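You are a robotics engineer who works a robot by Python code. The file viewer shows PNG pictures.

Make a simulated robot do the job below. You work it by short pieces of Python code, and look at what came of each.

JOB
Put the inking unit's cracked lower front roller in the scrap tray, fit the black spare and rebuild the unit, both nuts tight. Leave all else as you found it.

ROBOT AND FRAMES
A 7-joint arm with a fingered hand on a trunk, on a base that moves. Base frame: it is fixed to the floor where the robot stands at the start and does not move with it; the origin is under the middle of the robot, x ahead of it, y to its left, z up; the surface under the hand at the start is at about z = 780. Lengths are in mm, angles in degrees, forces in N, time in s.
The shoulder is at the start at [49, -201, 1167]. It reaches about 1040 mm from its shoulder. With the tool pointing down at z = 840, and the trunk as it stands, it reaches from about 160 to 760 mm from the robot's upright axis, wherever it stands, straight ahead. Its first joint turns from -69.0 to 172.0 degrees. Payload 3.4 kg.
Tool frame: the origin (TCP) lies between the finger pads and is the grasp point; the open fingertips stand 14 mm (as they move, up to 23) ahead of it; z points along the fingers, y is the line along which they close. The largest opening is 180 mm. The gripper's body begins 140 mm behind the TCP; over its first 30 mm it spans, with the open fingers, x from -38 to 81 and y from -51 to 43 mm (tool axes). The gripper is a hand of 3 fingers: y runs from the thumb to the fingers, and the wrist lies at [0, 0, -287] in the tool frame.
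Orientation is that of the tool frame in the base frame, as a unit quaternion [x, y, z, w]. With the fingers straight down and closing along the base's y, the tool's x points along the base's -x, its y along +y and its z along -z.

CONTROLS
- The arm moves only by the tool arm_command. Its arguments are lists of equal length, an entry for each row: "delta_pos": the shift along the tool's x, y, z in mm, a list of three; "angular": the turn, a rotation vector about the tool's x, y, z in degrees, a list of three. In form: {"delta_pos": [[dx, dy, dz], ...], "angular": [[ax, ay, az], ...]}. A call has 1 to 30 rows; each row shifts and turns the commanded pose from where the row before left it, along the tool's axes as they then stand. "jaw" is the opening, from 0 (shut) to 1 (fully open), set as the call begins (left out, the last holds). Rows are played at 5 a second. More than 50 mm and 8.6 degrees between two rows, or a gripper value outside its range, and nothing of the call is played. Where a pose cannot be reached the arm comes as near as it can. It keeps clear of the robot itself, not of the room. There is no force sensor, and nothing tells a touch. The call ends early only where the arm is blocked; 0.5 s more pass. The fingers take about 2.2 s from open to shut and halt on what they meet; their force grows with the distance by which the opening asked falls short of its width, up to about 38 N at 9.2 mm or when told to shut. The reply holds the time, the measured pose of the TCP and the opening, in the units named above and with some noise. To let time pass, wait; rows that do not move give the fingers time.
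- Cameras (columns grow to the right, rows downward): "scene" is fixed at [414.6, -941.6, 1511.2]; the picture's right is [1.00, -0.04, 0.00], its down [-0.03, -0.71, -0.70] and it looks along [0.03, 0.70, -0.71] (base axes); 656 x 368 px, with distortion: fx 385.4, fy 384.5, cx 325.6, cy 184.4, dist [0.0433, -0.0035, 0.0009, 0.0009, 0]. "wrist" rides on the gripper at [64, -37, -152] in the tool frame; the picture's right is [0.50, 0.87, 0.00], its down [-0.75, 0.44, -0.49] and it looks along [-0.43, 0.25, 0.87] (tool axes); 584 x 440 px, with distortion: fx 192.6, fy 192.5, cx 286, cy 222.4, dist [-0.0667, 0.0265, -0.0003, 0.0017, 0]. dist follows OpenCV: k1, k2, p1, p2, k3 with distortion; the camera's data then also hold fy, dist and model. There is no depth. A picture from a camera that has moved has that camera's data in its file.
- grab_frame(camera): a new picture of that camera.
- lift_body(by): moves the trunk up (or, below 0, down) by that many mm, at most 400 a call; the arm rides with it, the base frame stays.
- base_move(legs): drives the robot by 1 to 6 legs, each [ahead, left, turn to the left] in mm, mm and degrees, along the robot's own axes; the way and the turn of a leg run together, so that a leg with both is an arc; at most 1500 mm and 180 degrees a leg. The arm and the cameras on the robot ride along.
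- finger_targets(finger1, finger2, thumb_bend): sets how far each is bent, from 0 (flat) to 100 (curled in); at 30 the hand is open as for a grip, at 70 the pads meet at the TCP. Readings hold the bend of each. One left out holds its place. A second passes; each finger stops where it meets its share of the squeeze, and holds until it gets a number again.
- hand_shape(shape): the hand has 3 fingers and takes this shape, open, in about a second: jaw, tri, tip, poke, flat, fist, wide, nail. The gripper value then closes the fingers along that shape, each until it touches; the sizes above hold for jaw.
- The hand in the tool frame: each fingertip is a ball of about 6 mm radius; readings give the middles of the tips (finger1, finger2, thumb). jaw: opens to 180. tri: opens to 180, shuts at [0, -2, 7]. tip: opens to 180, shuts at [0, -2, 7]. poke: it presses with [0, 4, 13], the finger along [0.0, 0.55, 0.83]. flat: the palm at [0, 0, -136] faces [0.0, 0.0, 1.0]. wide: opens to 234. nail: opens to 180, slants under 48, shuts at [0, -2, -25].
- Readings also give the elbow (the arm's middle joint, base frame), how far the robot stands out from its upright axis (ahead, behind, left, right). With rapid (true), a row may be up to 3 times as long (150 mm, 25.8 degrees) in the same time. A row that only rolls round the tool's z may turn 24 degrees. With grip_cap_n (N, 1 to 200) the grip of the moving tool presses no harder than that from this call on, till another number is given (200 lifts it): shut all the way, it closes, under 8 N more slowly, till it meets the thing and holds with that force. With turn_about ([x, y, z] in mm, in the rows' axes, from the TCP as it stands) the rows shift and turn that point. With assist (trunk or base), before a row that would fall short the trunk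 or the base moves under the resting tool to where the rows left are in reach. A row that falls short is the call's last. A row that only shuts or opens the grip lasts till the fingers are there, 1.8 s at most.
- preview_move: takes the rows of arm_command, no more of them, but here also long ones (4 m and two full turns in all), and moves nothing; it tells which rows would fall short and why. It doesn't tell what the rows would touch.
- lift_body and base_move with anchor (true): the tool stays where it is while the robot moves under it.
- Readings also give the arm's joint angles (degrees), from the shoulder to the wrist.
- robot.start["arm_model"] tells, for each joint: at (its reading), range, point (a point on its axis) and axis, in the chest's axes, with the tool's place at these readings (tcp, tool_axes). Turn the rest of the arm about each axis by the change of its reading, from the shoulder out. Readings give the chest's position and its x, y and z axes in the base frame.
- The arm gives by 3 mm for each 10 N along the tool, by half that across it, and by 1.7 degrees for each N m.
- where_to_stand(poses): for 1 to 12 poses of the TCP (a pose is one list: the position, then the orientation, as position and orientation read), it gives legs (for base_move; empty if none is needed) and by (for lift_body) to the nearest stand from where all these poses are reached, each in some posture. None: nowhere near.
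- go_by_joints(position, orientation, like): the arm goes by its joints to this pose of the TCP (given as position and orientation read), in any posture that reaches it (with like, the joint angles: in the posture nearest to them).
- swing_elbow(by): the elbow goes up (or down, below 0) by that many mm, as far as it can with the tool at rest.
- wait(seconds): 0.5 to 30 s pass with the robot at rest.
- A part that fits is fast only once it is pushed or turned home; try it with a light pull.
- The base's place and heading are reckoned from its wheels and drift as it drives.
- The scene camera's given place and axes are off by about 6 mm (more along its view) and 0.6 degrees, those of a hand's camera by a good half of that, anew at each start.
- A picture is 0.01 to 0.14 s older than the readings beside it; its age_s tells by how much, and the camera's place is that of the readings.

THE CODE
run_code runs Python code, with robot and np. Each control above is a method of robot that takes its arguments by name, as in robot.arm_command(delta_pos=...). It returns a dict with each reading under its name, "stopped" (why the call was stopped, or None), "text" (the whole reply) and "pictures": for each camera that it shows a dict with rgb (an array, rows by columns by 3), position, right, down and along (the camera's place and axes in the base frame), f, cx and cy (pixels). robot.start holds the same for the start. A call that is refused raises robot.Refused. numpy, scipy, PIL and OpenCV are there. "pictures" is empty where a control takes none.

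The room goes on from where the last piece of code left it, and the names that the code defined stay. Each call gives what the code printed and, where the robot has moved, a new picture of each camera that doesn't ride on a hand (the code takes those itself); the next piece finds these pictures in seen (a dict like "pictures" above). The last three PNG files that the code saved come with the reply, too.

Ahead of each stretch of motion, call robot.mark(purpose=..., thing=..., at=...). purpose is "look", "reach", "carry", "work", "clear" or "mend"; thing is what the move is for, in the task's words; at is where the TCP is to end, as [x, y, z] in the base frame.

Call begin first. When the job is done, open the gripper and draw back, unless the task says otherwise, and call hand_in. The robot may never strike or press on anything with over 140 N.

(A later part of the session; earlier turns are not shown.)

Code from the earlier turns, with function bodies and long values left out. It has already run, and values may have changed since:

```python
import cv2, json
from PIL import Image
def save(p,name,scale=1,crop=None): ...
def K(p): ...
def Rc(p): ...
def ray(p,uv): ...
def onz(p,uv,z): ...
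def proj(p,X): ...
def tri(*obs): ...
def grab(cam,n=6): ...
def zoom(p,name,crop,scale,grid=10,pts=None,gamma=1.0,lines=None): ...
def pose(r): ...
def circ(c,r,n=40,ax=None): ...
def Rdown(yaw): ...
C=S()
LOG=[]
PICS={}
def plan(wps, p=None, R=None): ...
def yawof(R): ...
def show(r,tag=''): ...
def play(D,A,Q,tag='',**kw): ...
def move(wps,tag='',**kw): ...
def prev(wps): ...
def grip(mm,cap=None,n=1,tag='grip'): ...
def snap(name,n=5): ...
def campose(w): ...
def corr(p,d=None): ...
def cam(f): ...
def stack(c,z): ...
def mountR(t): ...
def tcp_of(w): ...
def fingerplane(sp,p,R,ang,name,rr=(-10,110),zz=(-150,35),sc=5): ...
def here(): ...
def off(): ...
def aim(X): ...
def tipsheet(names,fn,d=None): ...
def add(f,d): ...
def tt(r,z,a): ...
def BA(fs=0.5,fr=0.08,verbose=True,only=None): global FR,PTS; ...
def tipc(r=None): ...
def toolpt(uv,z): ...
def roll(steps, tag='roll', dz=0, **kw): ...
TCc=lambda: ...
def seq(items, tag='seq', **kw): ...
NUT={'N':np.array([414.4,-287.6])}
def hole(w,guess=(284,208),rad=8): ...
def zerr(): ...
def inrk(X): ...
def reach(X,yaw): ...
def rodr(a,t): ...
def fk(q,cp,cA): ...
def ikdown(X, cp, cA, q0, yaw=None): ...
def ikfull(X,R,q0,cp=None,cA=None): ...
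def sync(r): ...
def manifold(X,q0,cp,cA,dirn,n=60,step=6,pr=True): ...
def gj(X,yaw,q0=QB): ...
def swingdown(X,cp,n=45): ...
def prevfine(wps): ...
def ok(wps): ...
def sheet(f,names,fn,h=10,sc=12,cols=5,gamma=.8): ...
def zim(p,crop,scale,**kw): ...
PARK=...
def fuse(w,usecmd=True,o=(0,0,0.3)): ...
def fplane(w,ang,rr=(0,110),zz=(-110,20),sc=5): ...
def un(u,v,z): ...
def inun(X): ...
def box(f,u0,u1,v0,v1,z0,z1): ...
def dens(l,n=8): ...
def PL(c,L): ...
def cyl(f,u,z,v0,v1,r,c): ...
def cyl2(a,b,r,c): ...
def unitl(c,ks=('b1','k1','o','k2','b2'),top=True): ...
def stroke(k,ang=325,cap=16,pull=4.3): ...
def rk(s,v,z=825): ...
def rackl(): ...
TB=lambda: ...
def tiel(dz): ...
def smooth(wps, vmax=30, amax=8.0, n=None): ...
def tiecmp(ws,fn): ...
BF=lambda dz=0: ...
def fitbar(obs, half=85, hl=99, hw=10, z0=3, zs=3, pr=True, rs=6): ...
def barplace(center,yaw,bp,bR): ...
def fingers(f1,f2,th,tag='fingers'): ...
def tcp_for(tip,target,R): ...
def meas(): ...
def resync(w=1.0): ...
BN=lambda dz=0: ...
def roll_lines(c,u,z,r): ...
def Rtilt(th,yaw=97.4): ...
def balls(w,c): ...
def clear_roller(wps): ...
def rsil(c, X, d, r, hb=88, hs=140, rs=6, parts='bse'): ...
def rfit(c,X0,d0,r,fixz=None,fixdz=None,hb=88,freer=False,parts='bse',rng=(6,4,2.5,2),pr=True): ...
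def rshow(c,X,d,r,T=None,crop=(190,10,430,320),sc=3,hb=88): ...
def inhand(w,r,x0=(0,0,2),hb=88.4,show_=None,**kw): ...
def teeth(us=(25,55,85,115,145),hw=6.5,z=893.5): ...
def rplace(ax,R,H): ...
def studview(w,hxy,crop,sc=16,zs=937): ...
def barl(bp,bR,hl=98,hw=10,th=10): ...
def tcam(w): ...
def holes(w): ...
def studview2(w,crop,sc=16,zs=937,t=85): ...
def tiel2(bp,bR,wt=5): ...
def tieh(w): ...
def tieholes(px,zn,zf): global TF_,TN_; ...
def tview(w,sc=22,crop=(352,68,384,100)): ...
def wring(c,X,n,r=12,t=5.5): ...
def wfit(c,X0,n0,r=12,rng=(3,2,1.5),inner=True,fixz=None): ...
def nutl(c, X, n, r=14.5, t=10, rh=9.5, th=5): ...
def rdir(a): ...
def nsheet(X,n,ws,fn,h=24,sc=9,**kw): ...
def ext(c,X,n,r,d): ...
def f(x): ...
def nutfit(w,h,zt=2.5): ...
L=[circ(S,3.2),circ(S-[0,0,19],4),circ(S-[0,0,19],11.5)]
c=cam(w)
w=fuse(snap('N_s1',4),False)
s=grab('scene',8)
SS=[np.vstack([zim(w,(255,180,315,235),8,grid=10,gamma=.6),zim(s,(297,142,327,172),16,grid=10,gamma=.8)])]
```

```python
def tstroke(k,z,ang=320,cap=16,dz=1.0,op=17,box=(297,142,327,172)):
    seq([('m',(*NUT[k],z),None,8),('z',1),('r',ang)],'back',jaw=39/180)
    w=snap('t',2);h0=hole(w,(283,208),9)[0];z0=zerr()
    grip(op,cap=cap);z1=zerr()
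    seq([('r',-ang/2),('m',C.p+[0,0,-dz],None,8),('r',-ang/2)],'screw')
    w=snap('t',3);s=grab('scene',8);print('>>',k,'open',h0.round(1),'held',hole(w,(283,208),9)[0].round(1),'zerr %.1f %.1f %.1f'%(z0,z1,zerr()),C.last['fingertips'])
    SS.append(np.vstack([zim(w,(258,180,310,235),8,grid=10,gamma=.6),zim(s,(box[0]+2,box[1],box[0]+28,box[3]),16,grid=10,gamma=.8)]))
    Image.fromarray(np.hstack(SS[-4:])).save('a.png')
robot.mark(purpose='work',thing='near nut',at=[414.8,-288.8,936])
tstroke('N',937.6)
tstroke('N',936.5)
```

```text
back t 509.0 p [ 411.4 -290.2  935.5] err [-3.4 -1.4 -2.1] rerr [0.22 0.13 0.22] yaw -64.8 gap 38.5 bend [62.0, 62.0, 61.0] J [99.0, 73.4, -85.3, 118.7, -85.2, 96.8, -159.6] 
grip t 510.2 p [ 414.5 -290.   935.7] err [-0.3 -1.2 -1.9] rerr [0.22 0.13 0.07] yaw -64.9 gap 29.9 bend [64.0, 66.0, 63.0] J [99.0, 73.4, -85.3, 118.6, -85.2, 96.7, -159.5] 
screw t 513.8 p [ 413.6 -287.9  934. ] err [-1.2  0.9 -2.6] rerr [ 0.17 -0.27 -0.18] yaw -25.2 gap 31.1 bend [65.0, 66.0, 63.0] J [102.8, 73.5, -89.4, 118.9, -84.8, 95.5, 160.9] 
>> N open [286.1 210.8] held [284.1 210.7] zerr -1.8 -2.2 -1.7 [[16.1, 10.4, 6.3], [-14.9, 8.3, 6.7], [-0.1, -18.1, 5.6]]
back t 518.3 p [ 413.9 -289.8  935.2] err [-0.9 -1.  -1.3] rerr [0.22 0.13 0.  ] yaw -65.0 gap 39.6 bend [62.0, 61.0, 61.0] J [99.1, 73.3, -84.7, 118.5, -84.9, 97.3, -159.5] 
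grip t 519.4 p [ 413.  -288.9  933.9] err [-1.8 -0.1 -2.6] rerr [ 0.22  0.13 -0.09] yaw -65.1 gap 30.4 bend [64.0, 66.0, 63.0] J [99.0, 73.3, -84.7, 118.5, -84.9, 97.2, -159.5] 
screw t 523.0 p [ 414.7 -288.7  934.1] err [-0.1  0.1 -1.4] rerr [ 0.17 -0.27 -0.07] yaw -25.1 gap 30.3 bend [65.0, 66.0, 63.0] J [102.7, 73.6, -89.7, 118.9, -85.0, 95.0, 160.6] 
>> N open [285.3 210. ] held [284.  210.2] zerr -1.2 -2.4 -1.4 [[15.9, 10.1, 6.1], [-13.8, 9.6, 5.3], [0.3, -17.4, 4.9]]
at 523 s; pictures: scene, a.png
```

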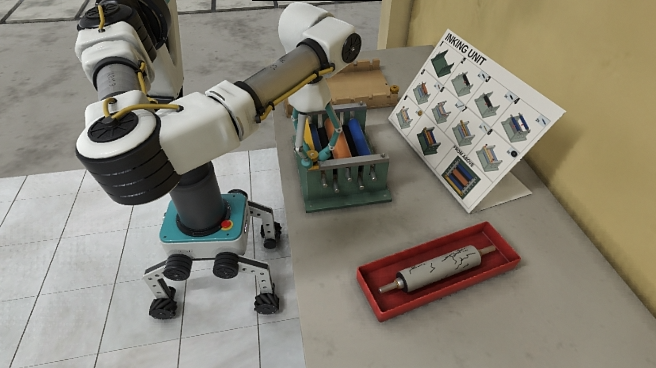

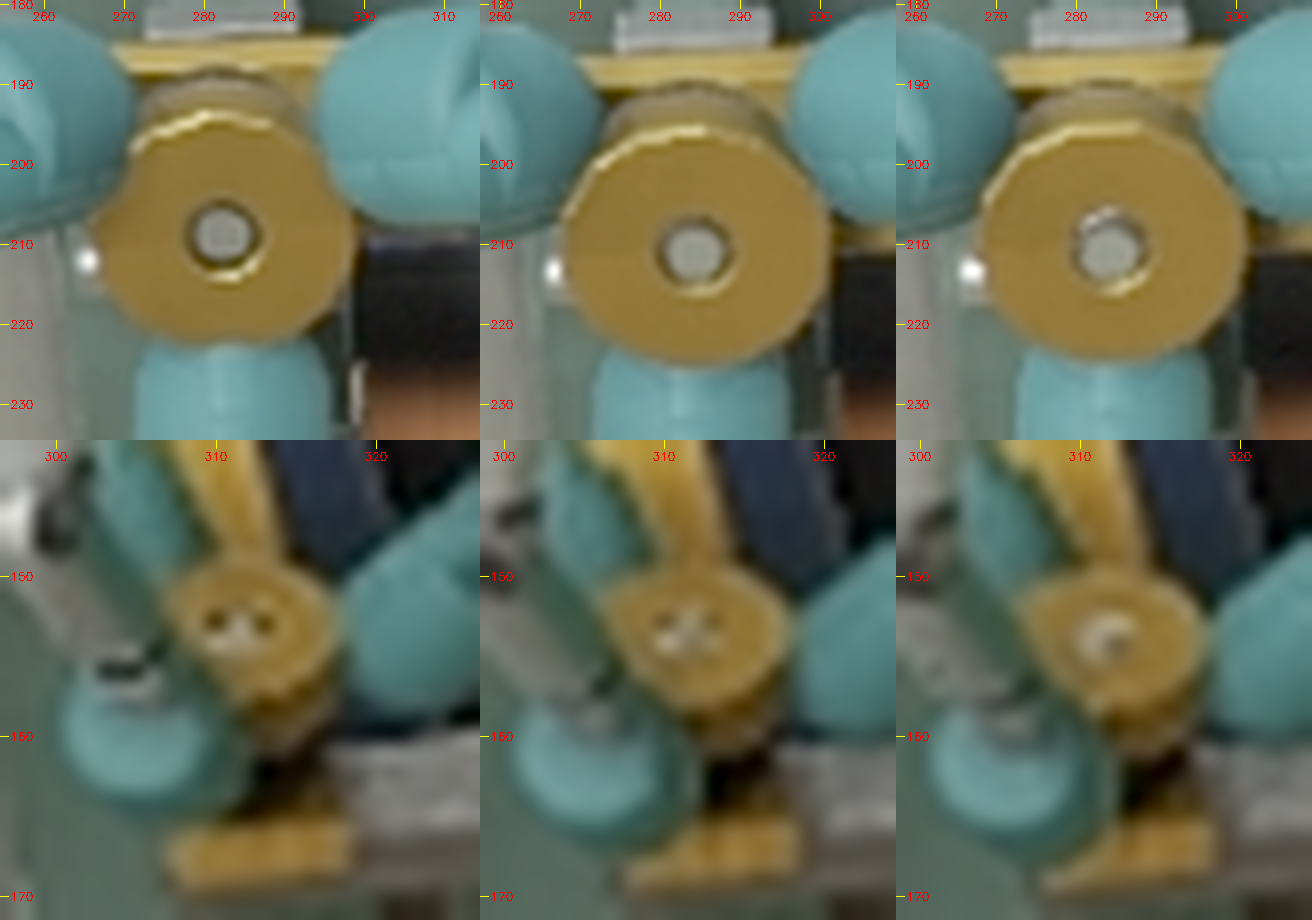

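```python
WS={'N':[PICS['N_s1'],PICS['t']]}
tstroke('N',936.0,dz=0.6);WS['N'].append(PICS['t'])
for k in ('w2','w3','w4','w5','w6'):
    print(k,tcp_of(PICS[k])[0].round(1),round(yawof(tcp_of(PICS[k])[1]),1))
Image.fromarray(np.hstack([zim(PICS[k],(258,180,310,235),8,grid=10,gamma=.6) for k in('w3','w4','w5','t')])).save('b.png')
```

```text
back t 527.5 p [ 412.9 -291.4  934.6] err [-1.9 -2.6 -1.4] rerr [ 0.1  -0.06  0.16] yaw -64.8 gap 38.7 bend [62.0, 61.0, 61.0] J [100.9, 73.4, -87.0, 118.7, -84.8, 96.6, -159.6] 
grip t 528.5 p [ 412.3 -290.2  936.2] err [-2.5 -1.4  0.2] rerr [0.06 0.1  0.16] yaw -64.8 gap 30.7 bend [64.0, 65.0, 63.0] J [100.8, 73.4, -87.0, 118.7, -84.8, 96.5, -159.5] 
screw t 532.1 p [ 413.  -289.6  933.6] err [-1.8 -0.8 -1.8] rerr [ 0.11 -0.02 -0.07] yaw -25.1 gap 29.5 bend [64.0, 65.0, 64.0] J [100.7, 73.4, -87.6, 118.8, -85.2, 95.9, 160.7] 
>> N open [286.1 209.7] held [285.6 210.7] zerr -0.4 -0.3 -1.5 [[17.1, 10.3, 6.5], [-14.9, 9.9, 5.6], [0.5, -15.5, 5.9]]
w2 [ 414.9 -293.   946.6] -34.8
w3 [ 412.8 -289.2  937.1] -34.7
w4 [ 414.3 -285.3  937. ] 132.4
w5 [ 412.2 -289.4  938.3] -70.1
w6 [ 412.1 -289.2  938.4] -70.1
at 532 s; pictures: scene, a.png, b.png
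```

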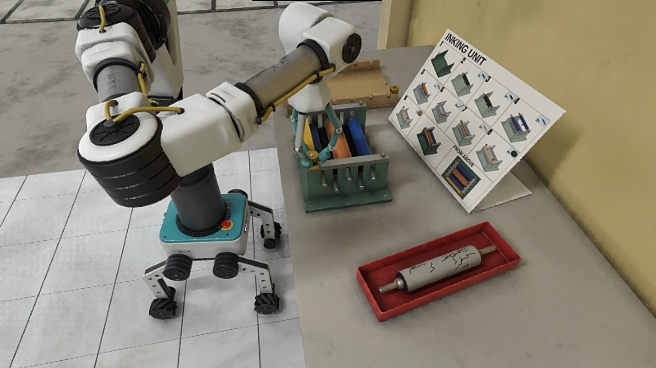

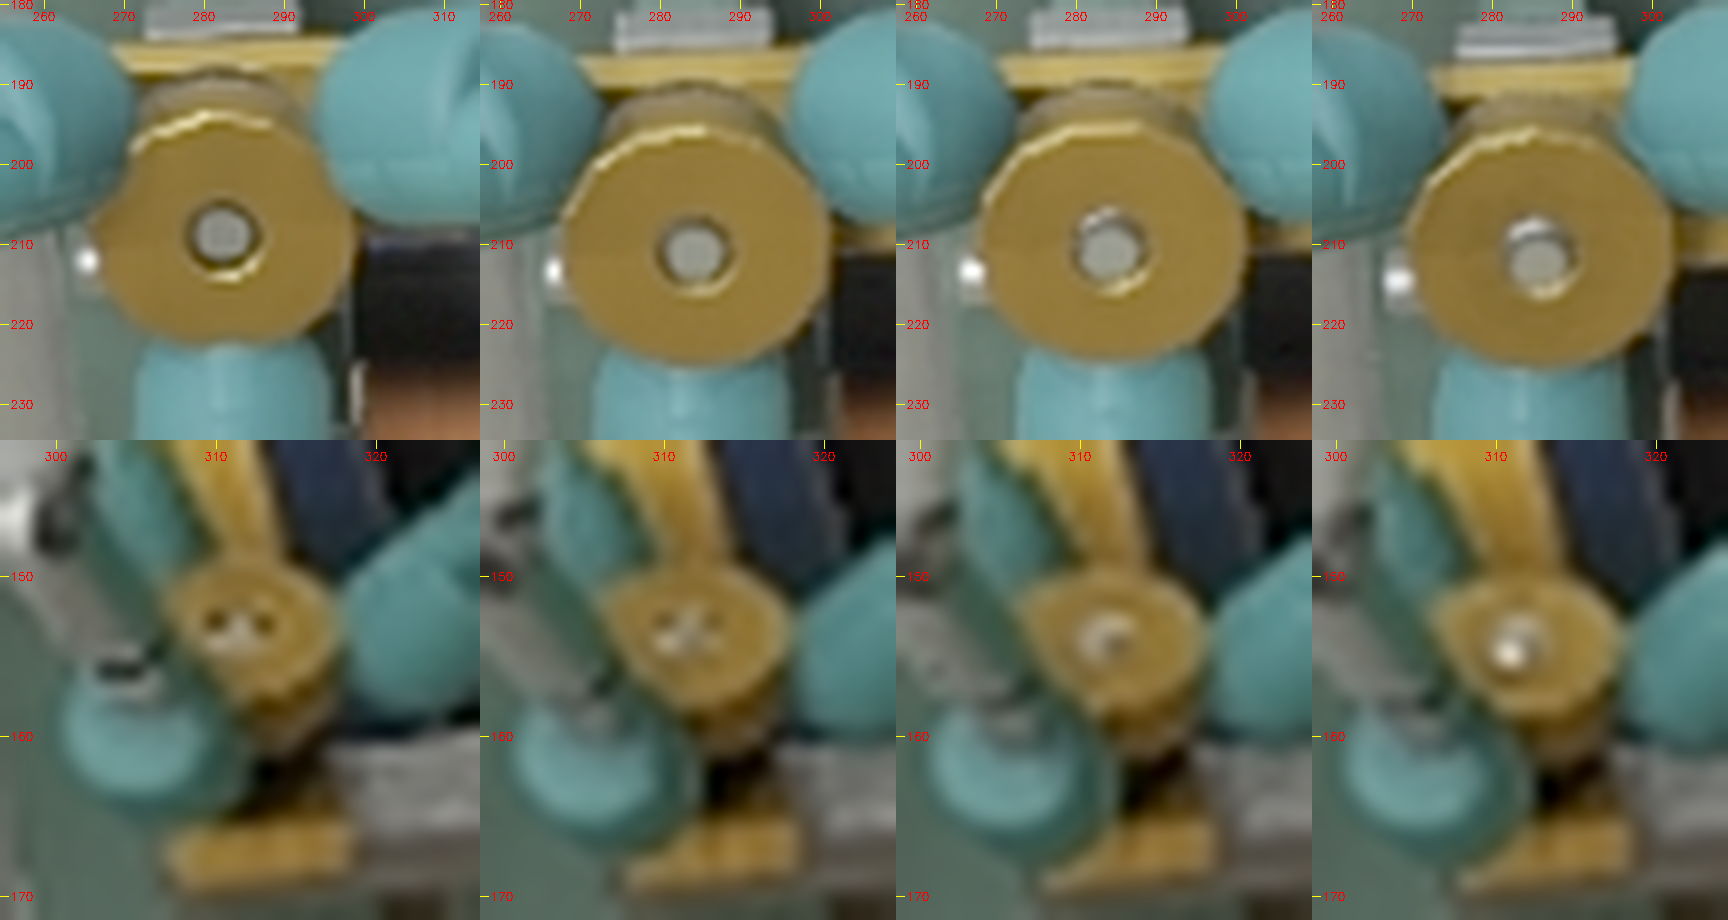

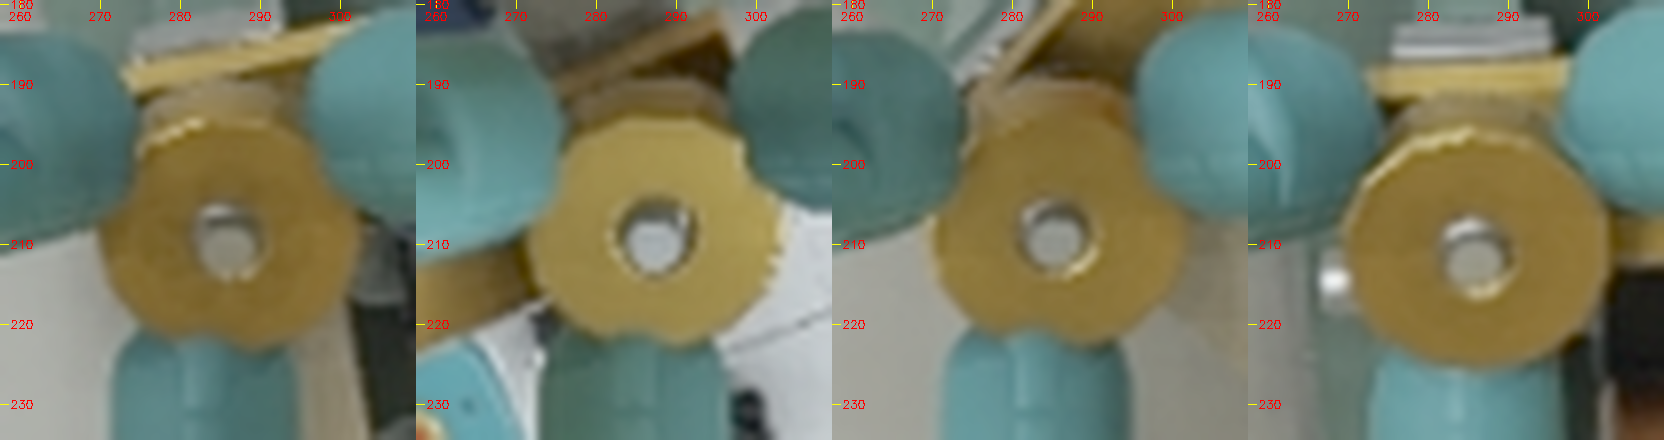

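```python
def polyphase(w,c0=None,N=12,R0=16.3):
    # outline of the nut's top face in the tool plane -> centre, and phase of its facets
    ct=tcam(w);im=w['rgb'].astype(float)
    g=np.arange(-22,22.01,0.1);X,Y=np.meshgrid(g,g)
    P=np.c_[X.ravel(),Y.ravel(),np.zeros(X.size)]
    uv=proj(ct,P);mx=uv[:,0].reshape(X.shape).astype(np.float32);my=uv[:,1].reshape(X.shape).astype(np.float32)
    return cv2.remap(w['rgb'],mx,my,cv2.INTER_LANCZOS4)
seq([('m',(*NUT['N'],935.8),None,8),('z',1),('r',320)],'back',jaw=39/180)
grip(17,cap=16);A=[snap('a0',4)]
seq([('r',-180)],'screw');A.append(snap('a1',4));print(zerr(),C.last['fingertips'])
Image.fromarray(np.hstack([zim(w,(258,180,310,235),10,grid=10,gamma=.6) for w in A])).save('a.png')
```

```text
back t 536.6 p [ 414.4 -291.5  934.8] err [-0.4 -2.7 -1. ] rerr [-0.25  0.03  0.07] yaw -64.9 gap 39.1 bend [62.0, 61.0, 61.0] J [99.5, 73.2, -85.6, 118.5, -85.3, 97.0, -159.5] 
grip t 538.2 p [ 414.3 -291.2  934.5] err [-0.5 -2.4 -1.3] rerr [-0.25  0.03  0.07] yaw -64.9 gap 30.4 bend [64.0, 66.0, 63.0] J [99.4, 73.1, -85.6, 118.5, -85.3, 97.0, -159.4] 
screw t 540.4 p [ 412.2 -287.3  934.2] err [-2.6  1.5 -1.6] rerr [-0.04  0.16  0.32] yaw 115.3 gap 30.7 bend [65.0, 66.0, 63.0] J [102.2, 73.4, -88.5, 118.8, -84.6, 96.1, 20.5] 
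-1.4149210867449256 [[15.8, 8.2, 6.8], [-15.0, 7.2, 6.6], [-0.4, -18.1, 4.8]]
at 540 s; pictures: scene, a.png
```

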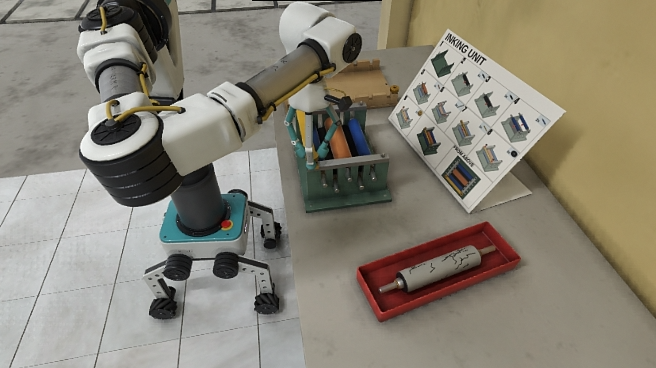

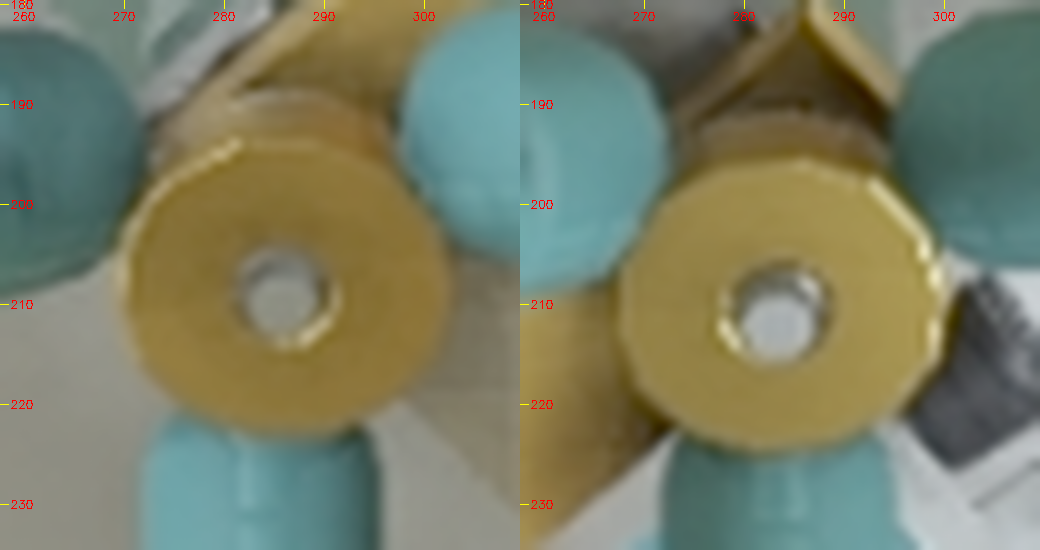

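```python
seq([('r',-70)],'screw');A.append(snap('a2',4));print(zerr(),C.last['fingertips'])
seq([('r',-70)],'screw');A.append(snap('a3',4));print(zerr(),C.last['fingertips']);WS['N'].append(A[-1])
Image.fromarray(np.vstack([np.hstack([zim(w,(260,184,308,232),10,grid=10,gamma=.6) for w in A]),np.hstack([polyphase(w) for w in A]+[np.zeros((441,1920-4*441,3),np.uint8)])])).save('a.png')
```

```text
screw t 541.6 p [ 412.6 -287.5  934.5] err [-2.2  1.3 -1.3] rerr [ 0.19 -0.17  0.43] yaw 45.4 gap 30.2 bend [65.0, 65.0, 63.0] J [105.2, 73.7, -91.2, 119.1, -84.0, 95.4, 90.2] 
-1.496393129940543 [[15.3, 9.0, 6.3], [-13.2, 13.8, 5.8], [0.0, -16.7, 5.4]]
screw t 542.9 p [ 409.  -289.4  932.7] err [-5.8 -0.6 -3.1] rerr [-0.01  0.47  0.76] yaw -24.2 gap 27.2 bend [68.0, 67.0, 64.0] J [104.6, 73.6, -91.4, 119.0, -84.1, 95.5, 160.0] 
-2.090320074398278 [[14.8, 0.5, 4.3], [-4.8, 20.2, 5.6], [0.0, -15.6, 4.9]]
at 543 s; pictures: scene, a.png
```

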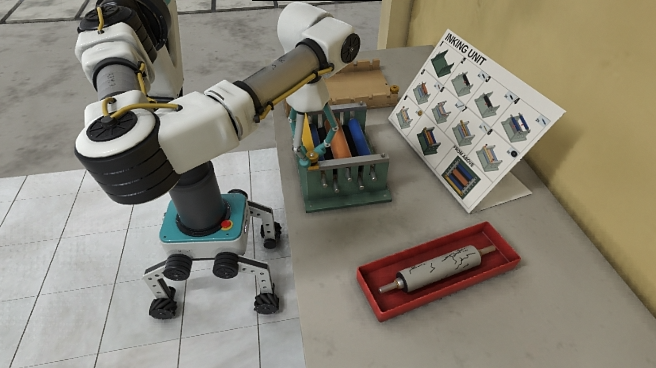

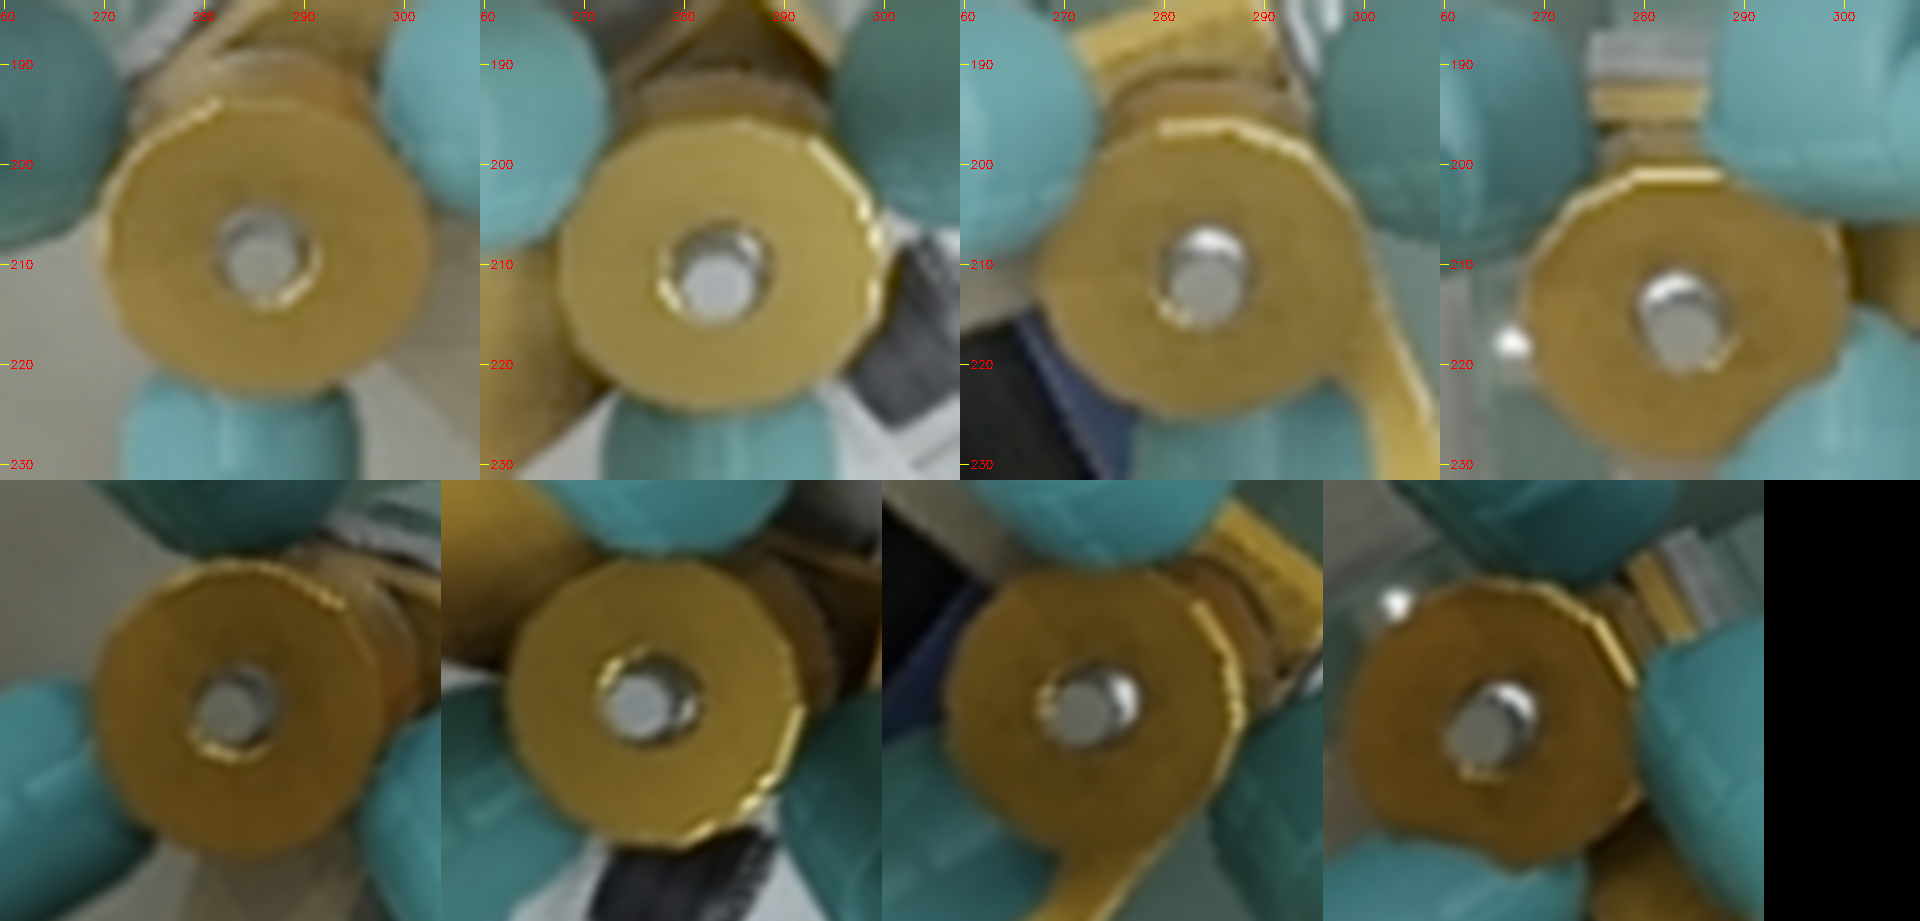

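```python
def topview(w,ctr,z=932.8,half=20,res=0.1):
    w=fuse(w,False);c=cam(w);g=np.arange(-half,half+.01,res);X,Y=np.meshgrid(ctr[0]+g,ctr[1]-g)
    uv=proj(c,np.c_[X.ravel(),Y.ravel(),np.full(X.size,z)])
    im=cv2.remap(w['rgb'],uv[:,0].reshape(X.shape).astype(np.float32),uv[:,1].reshape(X.shape).astype(np.float32),cv2.INTER_LANCZOS4)
    return (255*(im/255.)**.7).astype(np.uint8)
seq([('z',2),('r',72)],'back',jaw=39/180)
B=[snap('b0',6)];print(hole(B[0],(284,210),9),zerr(),off())
grip(17,cap=28);print(C.last['fingertips'])
seq([('r',-20,10)],'nip');B.append(snap('b1',6));print(zerr(),C.last['fingertips'])
seq([('r',-20,10)],'nip');B.append(snap('b2',6));print(zerr(),C.last['fingertips'])
Image.fromarray(np.vstack([np.hstack([zim(w,(264,190,304,230),10,grid=10,gamma=.6) for w in [A[-1]]+B]),np.hstack([topview(w,(413.2,-288.2))[:400,:400] for w in [A[-1]]+B])])).save('a.png')
```

```text
back t 545.5 p [ 412.6 -291.   935.6] err [-2.2 -2.2 -0.2] rerr [0.21 0.09 0.03] yaw 47.0 gap 35.1 bend [66.0, 64.0, 62.0] J [101.7, 73.5, -88.4, 118.7, -84.8, 95.9, 88.4] 
(array([283.98204857, 212.1625132 ]), np.float64(69.63235294117646)) -0.40889968244323427 [-2.41163796 -2.19925298 -0.61779936]
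grip t 546.7 p [ 413.3 -290.4  934.7] err [-1.5 -1.6 -1.1] rerr [ 0.21  0.09 -0.08] yaw 46.9 gap 26.6 bend [66.0, 64.0, 65.0] J [101.6, 73.6, -88.4, 118.7, -84.9, 95.8, 88.4] 
[[14.9, 7.6, 5.3], [-16.9, 10.7, 7.3], [-0.8, -15.1, 6.1]]
nip t 547.7 p [ 414.8 -289.7  934.8] err [ 0.  -0.9 -1. ] rerr [0.08 0.14 0.29] yaw 27.3 gap 25.9 bend [66.0, 65.0, 65.0] J [101.1, 73.3, -87.8, 118.6, -85.0, 96.1, 108.3] 
-0.9038136871770348 [[16.4, 3.5, 5.1], [-11.5, 14.9, 6.0], [0.3, -14.8, 5.2]]
nip t 548.8 p [ 414.1 -291.1  933. ] err [-0.7 -2.3 -2.8] rerr [0.34 0.02 0.8 ] yaw 7.8 gap 25.5 bend [66.0, 66.0, 65.0] J [103.0, 73.5, -89.9, 118.7, -84.7, 95.4, 127.7] 
-2.525946097179485 [[16.6, 1.1, 5.4], [-10.2, 16.9, 6.4], [0.3, -14.8, 5.2]]
at 549 s; pictures: scene, a.png
```

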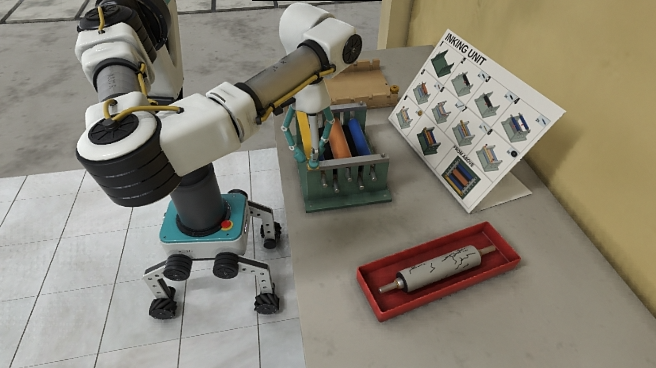

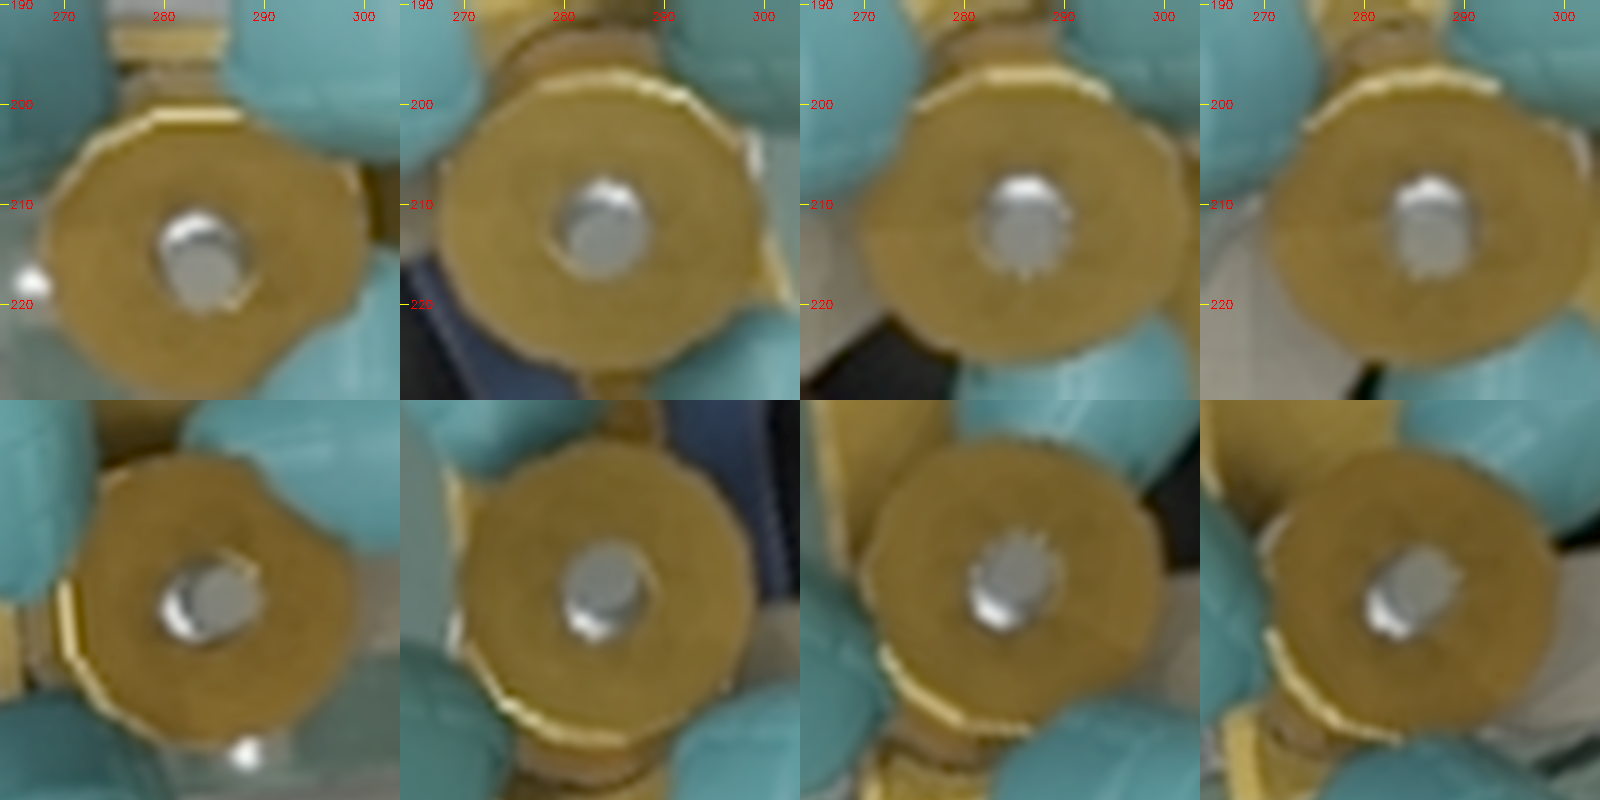

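```python
for l in LOG[3:9]:
    t=l[4].split('\n');print(l[0],l[1],l[2].round(1),round(yawof(l[3]),1),[x for x in t if x.startswith(('position','orientation','finger_gap','fingertips','bend'))])
def polar(w,ctr,z=932.8,r0=11,r1=18):
    w=fuse(w,False);c=cam(w);th=np.radians(np.arange(0,360,0.25));r=np.arange(r1,r0,-0.04);TH,RR=np.meshgrid(th,r)
    uv=proj(c,np.c_[(ctr[0]+RR*np.cos(TH)).ravel(),(ctr[1]+RR*np.sin(TH)).ravel(),np.full(TH.size,z)])
    im=cv2.remap(w['rgb'],uv[:,0].reshape(TH.shape).astype(np.float32),uv[:,1].reshape(TH.shape).astype(np.float32),cv2.INTER_LANCZOS4)
    im=(255*(im/255.)**.7).astype(np.uint8).copy()
    for a in range(0,360,30): cv2.line(im,(a*4,0),(a*4,10),(255,0,0),1);cv2.putText(im,str(a),(a*4+2,20),0,.4,(255,0,0),1)
    return im
def nctr(w,uv,z=932.8): return onz(cam(fuse(w,False)),uv,z)
b2=snap('b2b',16)
rows=[polar(w,nctr(w,uv)) for w,uv in ((A[2],(284.3,210.8)),(A[3],(284,215)),(B[0],(283.7,211.6)),(B[1],(286.2,211.4)),(b2,(286.9,211.6)))]
Image.fromarray(np.vstack(rows)).save('a.png')
```

```text
grip 6.8 [ 414.5 -289.   936.9] -35.0 ['position: [412.2, -290.4, 936.8]', 'orientation: [0.298, 0.955, 0.0, -0.003]', 'finger_gap: 24.1', 'bend: [65.0, 66.0, 65.0]', 'fingertips: [[16.1, 9.7, 7.2], [-15.6, 8.4, 6.2], [0.0, -14.5, 5.5]]']
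centre 7.4 [ 415.1 -286.9  936.9] -35.0 ['position: [412.5, -289.9, 936.7]', 'orientation: [0.298, 0.955, -0.001, -0.002]', 'finger_gap: 24.5', 'bend: [65.0, 66.0, 65.0]', 'fingertips: [[15.5, 9.2, 6.7], [-14.7, 6.9, 6.1], [-0.3, -16.2, 5.3]]']
roll 9.8 [ 415.1 -286.9  936.9] 132.4 ['position: [414.8, -285.9, 937.0]', 'orientation: [0.915, -0.403, 0.002, 0.002]', 'finger_gap: 24.7', 'bend: [64.0, 66.0, 65.0]', 'fingertips: [[16.6, 9.2, 7.0], [-14.9, 8.7, 6.5], [-0.6, -15.4, 5.6]]']
up 10.4 [ 414.8 -287.2  937.9] 132.4 ['position: [414.7, -286.1, 937.1]', 'orientation: [0.915, -0.403, 0.001, 0.002]', 'finger_gap: 24.7', 'bend: [64.0, 66.0, 65.0]', 'fingertips: [[16.6, 9.2, 7.0], [-13.4, 8.3, 6.2], [-0.6, -15.4, 5.6]]']
roll 12.4 [ 414.8 -287.2  937.9] -70.2 ['position: [412.6, -289.6, 938.7]', 'orientation: [0.574, 0.819, -0.003, 0.001]', 'finger_gap: 24.8', 'bend: [65.0, 66.0, 65.0]', 'fingertips: [[16.8, 8.4, 5.9], [-13.8, 6.8, 6.2], [-0.2, -15.4, 6.9]]']
pull 12.9 [ 414.8 -287.2  940.9] -70.2 ['position: [412.7, -289.6, 939.1]', 'orientation: [0.574, 0.819, -0.005, 0.0]', 'finger_gap: 24.1', 'bend: [65.0, 66.0, 65.0]', 'fingertips: [[16.8, 8.4, 5.9], [-13.8, 6.8, 6.2], [-0.2, -15.4, 6.9]]']
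at 549 s; pictures: a.png
```

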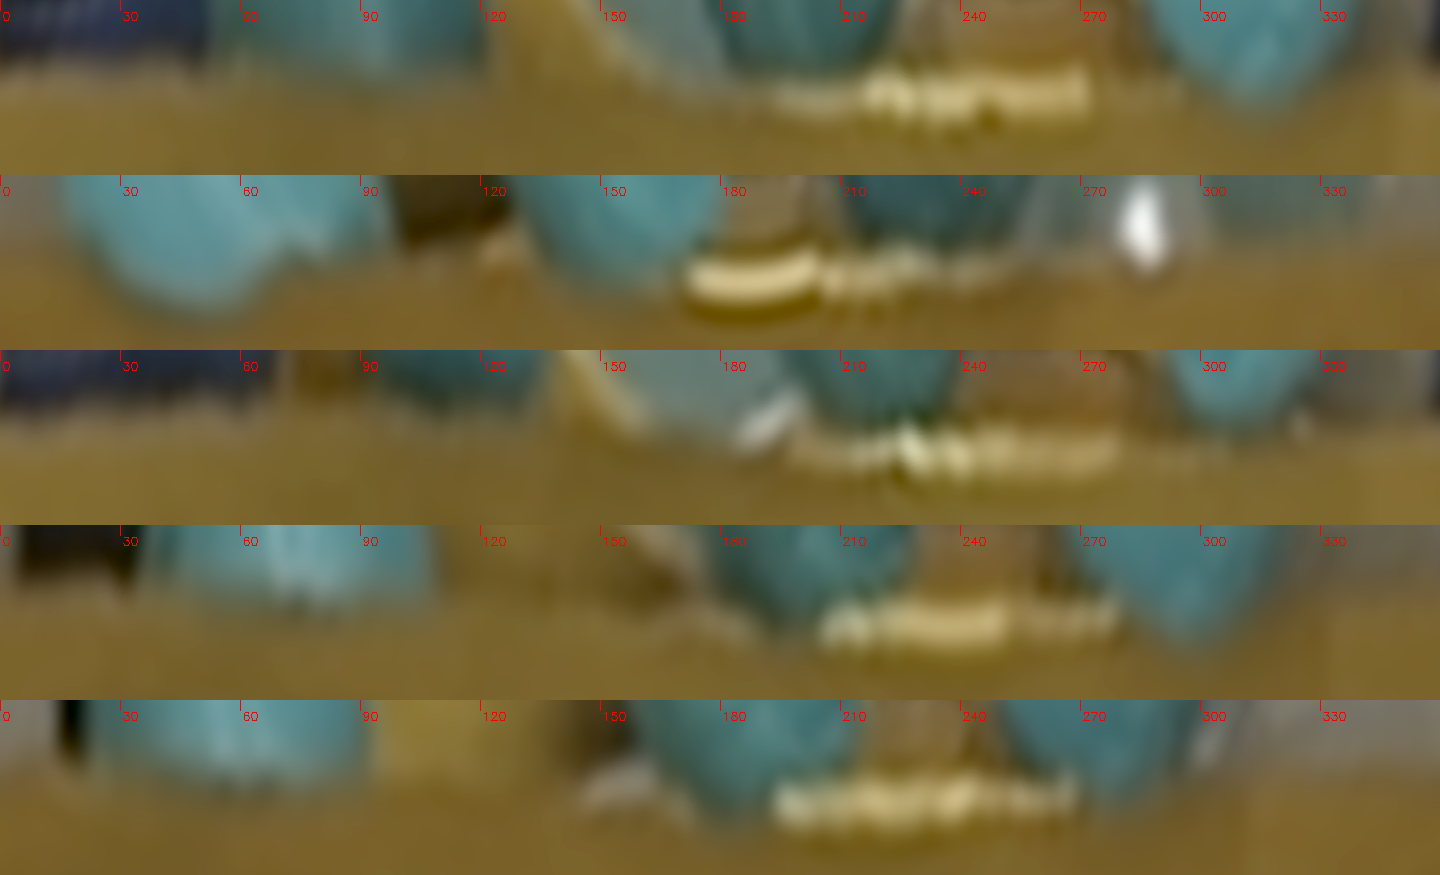

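```python
seq([('r',-15,7.5)],'nip');b3=snap('b3',16);print(zerr(),C.last['fingertips'])
def nfind(w):
    im=w['rgb'].astype(float);g=cv2.GaussianBlur(im,(0,0),1.5);m=np.zeros(im.shape[:2],bool);m[200:224,274:296]=1
    sat=g[...,0]-g[...,2];yy,xx=np.mgrid[:im.shape[0],:im.shape[1]]
    cand=np.where(m,np.abs(sat),1e9);v,u=np.unravel_index(cand.argmin(),cand.shape)
    h=hole(w,(u,v),8)[0];return h+[0,-0.9]
print([nfind(w).round(1) for w in (B[0],B[1],b2,b3)])
rows=[polar(w,nctr(w,nfind(w))) for w in (B[1],b2,b3)]
Image.fromarray(np.vstack(rows)).save('a.png')
Image.fromarray(np.hstack([zim(w,(260,186,310,236),10,grid=10,gamma=.6) for w in (B[1],b2,b3)])).save('b.png')
```

```text
nip t 549.8 p [ 408.8 -291.7  934.4] err [-6.  -2.9 -1.4] rerr [-0.11  0.12  0.2 ] yaw -7.8 gap 24.3 bend [70.0, 65.0, 65.0] J [102.6, 73.6, -89.6, 119.1, -84.8, 95.7, 143.6] 
-1.635464256790783 [[11.6, -3.1, 4.2], [-8.7, 19.9, 6.0], [0.9, -12.2, 3.5]]
[array([284. , 211.3]), array([272. , 198.9]), array([272., 199.]), array([281.6, 204.3])]
at 550 s; pictures: scene, a.png, b.png
```

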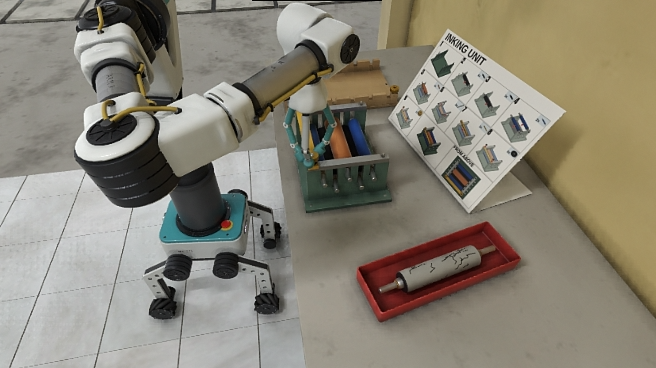

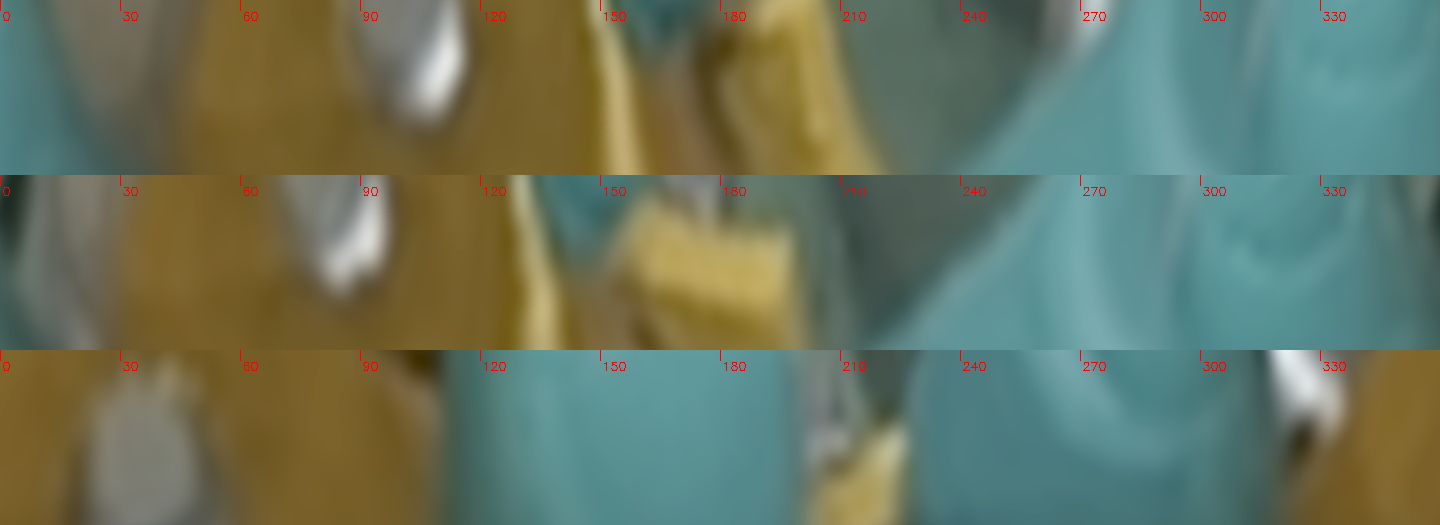

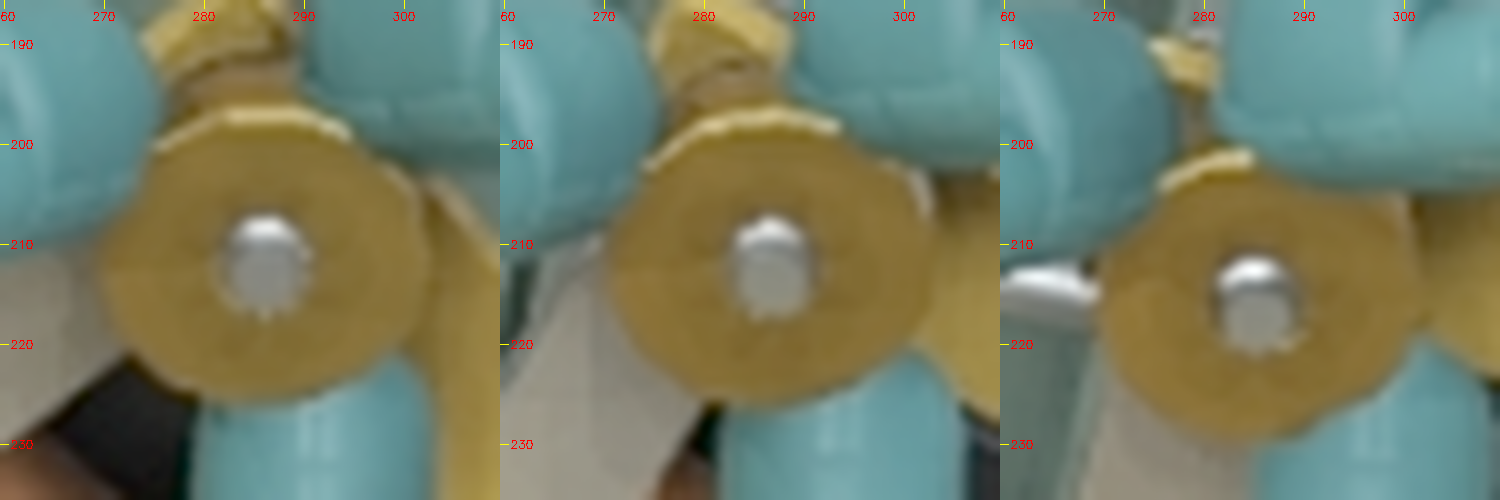

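```python
rows=[polar(w,nctr(w,uv)) for w,uv in ((B[1],(286.2,211.4)),(b2,(286.9,211.6)),(b3,(285.3,215.4)))]
Image.fromarray(np.vstack(rows)).save('a.png')
def cz(w,uv,sc=14,h=20):
    u,v=uv;M=np.array([[1/sc,0,u-h],[0,1/sc,v-h]])
    im=cv2.warpAffine(w['rgb'],M,(2*h*sc,2*h*sc),flags=cv2.INTER_LANCZOS4|cv2.WARP_INVERSE_MAP);im=(255*(im/255.)**.7).astype(np.uint8).copy()
    for k in range(-6,8,2): cv2.line(im,(h*sc-90,(h+k)*sc),(h*sc-75,(h+k)*sc),(255,0,0),1)
    return im
Image.fromarray(np.hstack([cz(PICS['w3'],(286.2,208.6)),cz(b2,(286.9,211.6)),cz(b3,(285.3,215.4))])).save('b.png')
print(PICS['w2']['read']['t'] if 'read' in PICS['w2'] else None,PICS['w3']['read']['t'] if 'read' in PICS['w3'] else None)
```

```text
4.1 7.4
at 550 s; pictures: a.png, b.png
```

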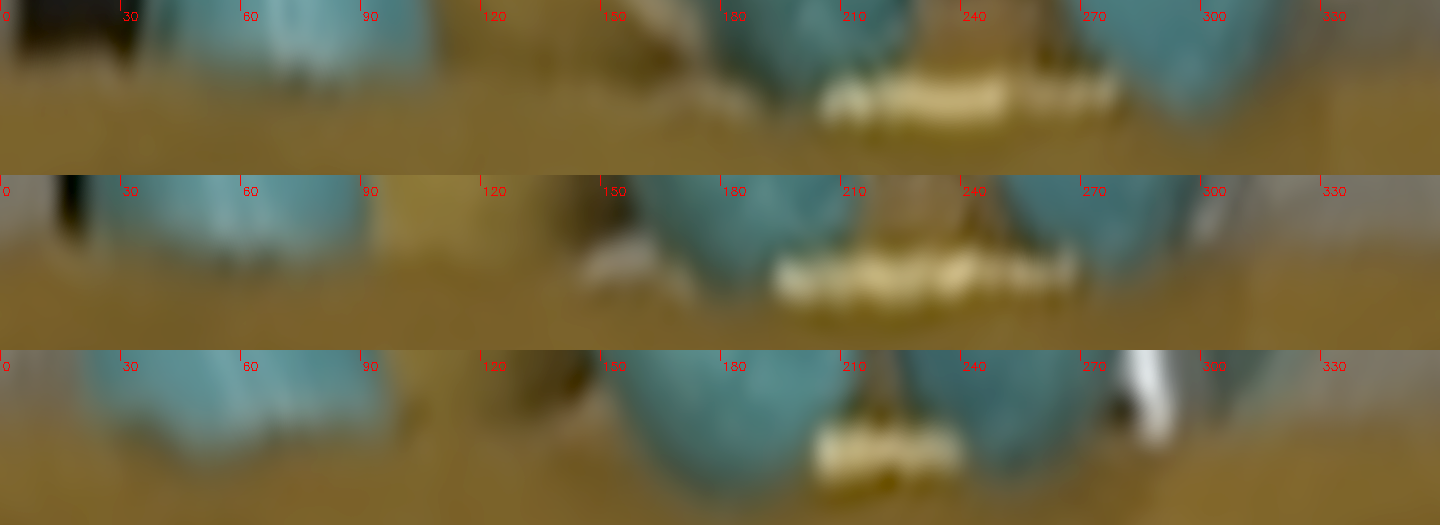

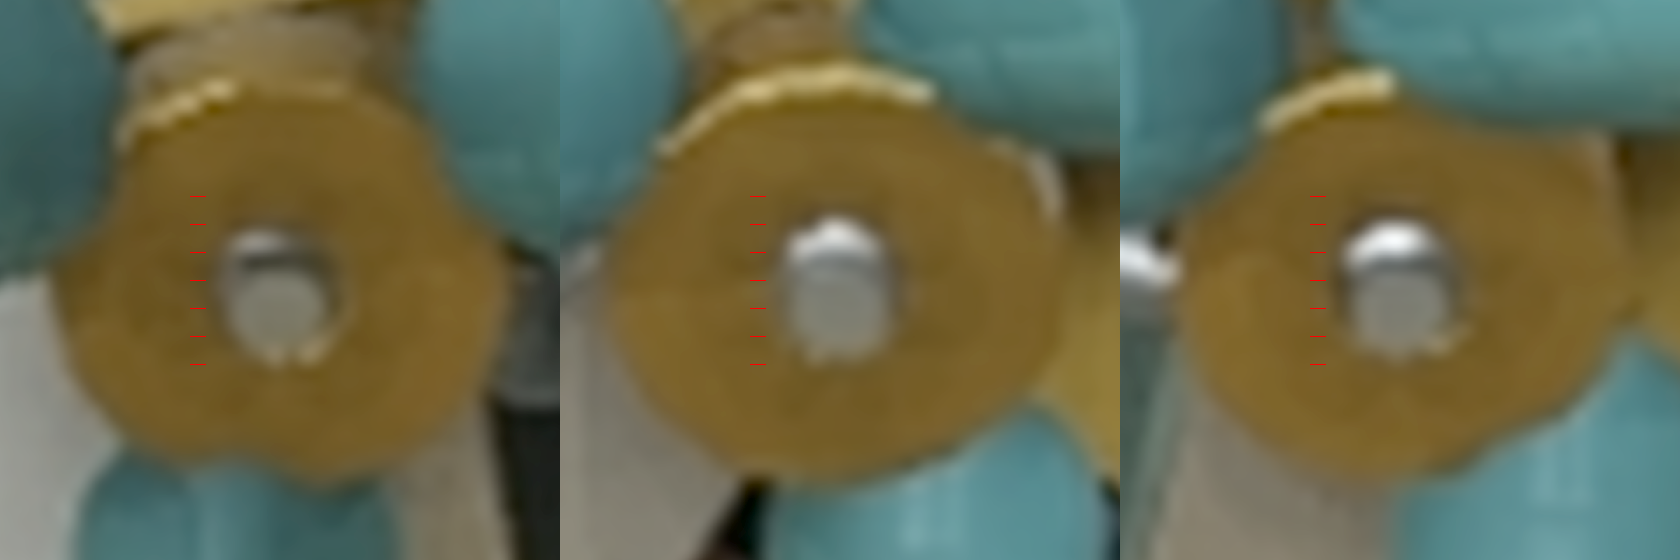

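```python
print(PARK['nutF'],yawof(C.R))
p0=C.p.copy()
robot.mark(purpose='clear',thing='near nut',at=[float(p0[0]),float(p0[1]),970])
seq([('z',3),('m',p0+[0,0,14],None,7),('m',p0+[0,0,34],None,20)],'release',jaw=58/180)
print(C.last['fingertips'])
w=snap('N_done',6)
zoom(w,'a.png',(225,140,345,255),8,grid=10,gamma=.7)
W=smooth([([425,-250,998],Rdown(15)),([460,-130,1002],Rdown(75)),([560,60,990],Rdown(150)),([672,128,935],Rdown(210)),([682.6,132.4,872],Rdown(218))],vmax=40,amax=8.3)
print(len(W));ok(W)
```

```text
(array([682.59808024, 132.38163093, 838.9       ]), Rotation.from_matrix(array([[ 0.78801075,  0.61566148,  0.        ],
                            [ 0.61566148, -0.78801075,  0.        ],
                            [ 0.        ,  0.        , -1.        ]]))) -8.000000000000025
release t 553.3 p [ 412.9 -290.7  967.1] err [-1.9 -1.9 -2.7] rerr [ 0.1  -0.24  0.09] yaw -7.9 gap 58.2 bend [57.0, 57.0, 57.0] J [105.0, 72.7, -86.9, 117.8, -82.0, 99.5, 143.7] 
[[30.7, 16.8, 6.6], [-29.4, 17.8, 6.9], [0.5, -34.9, 6.9]]
31
31 every row is in reach
at 553 s; pictures: scene, a.png
```

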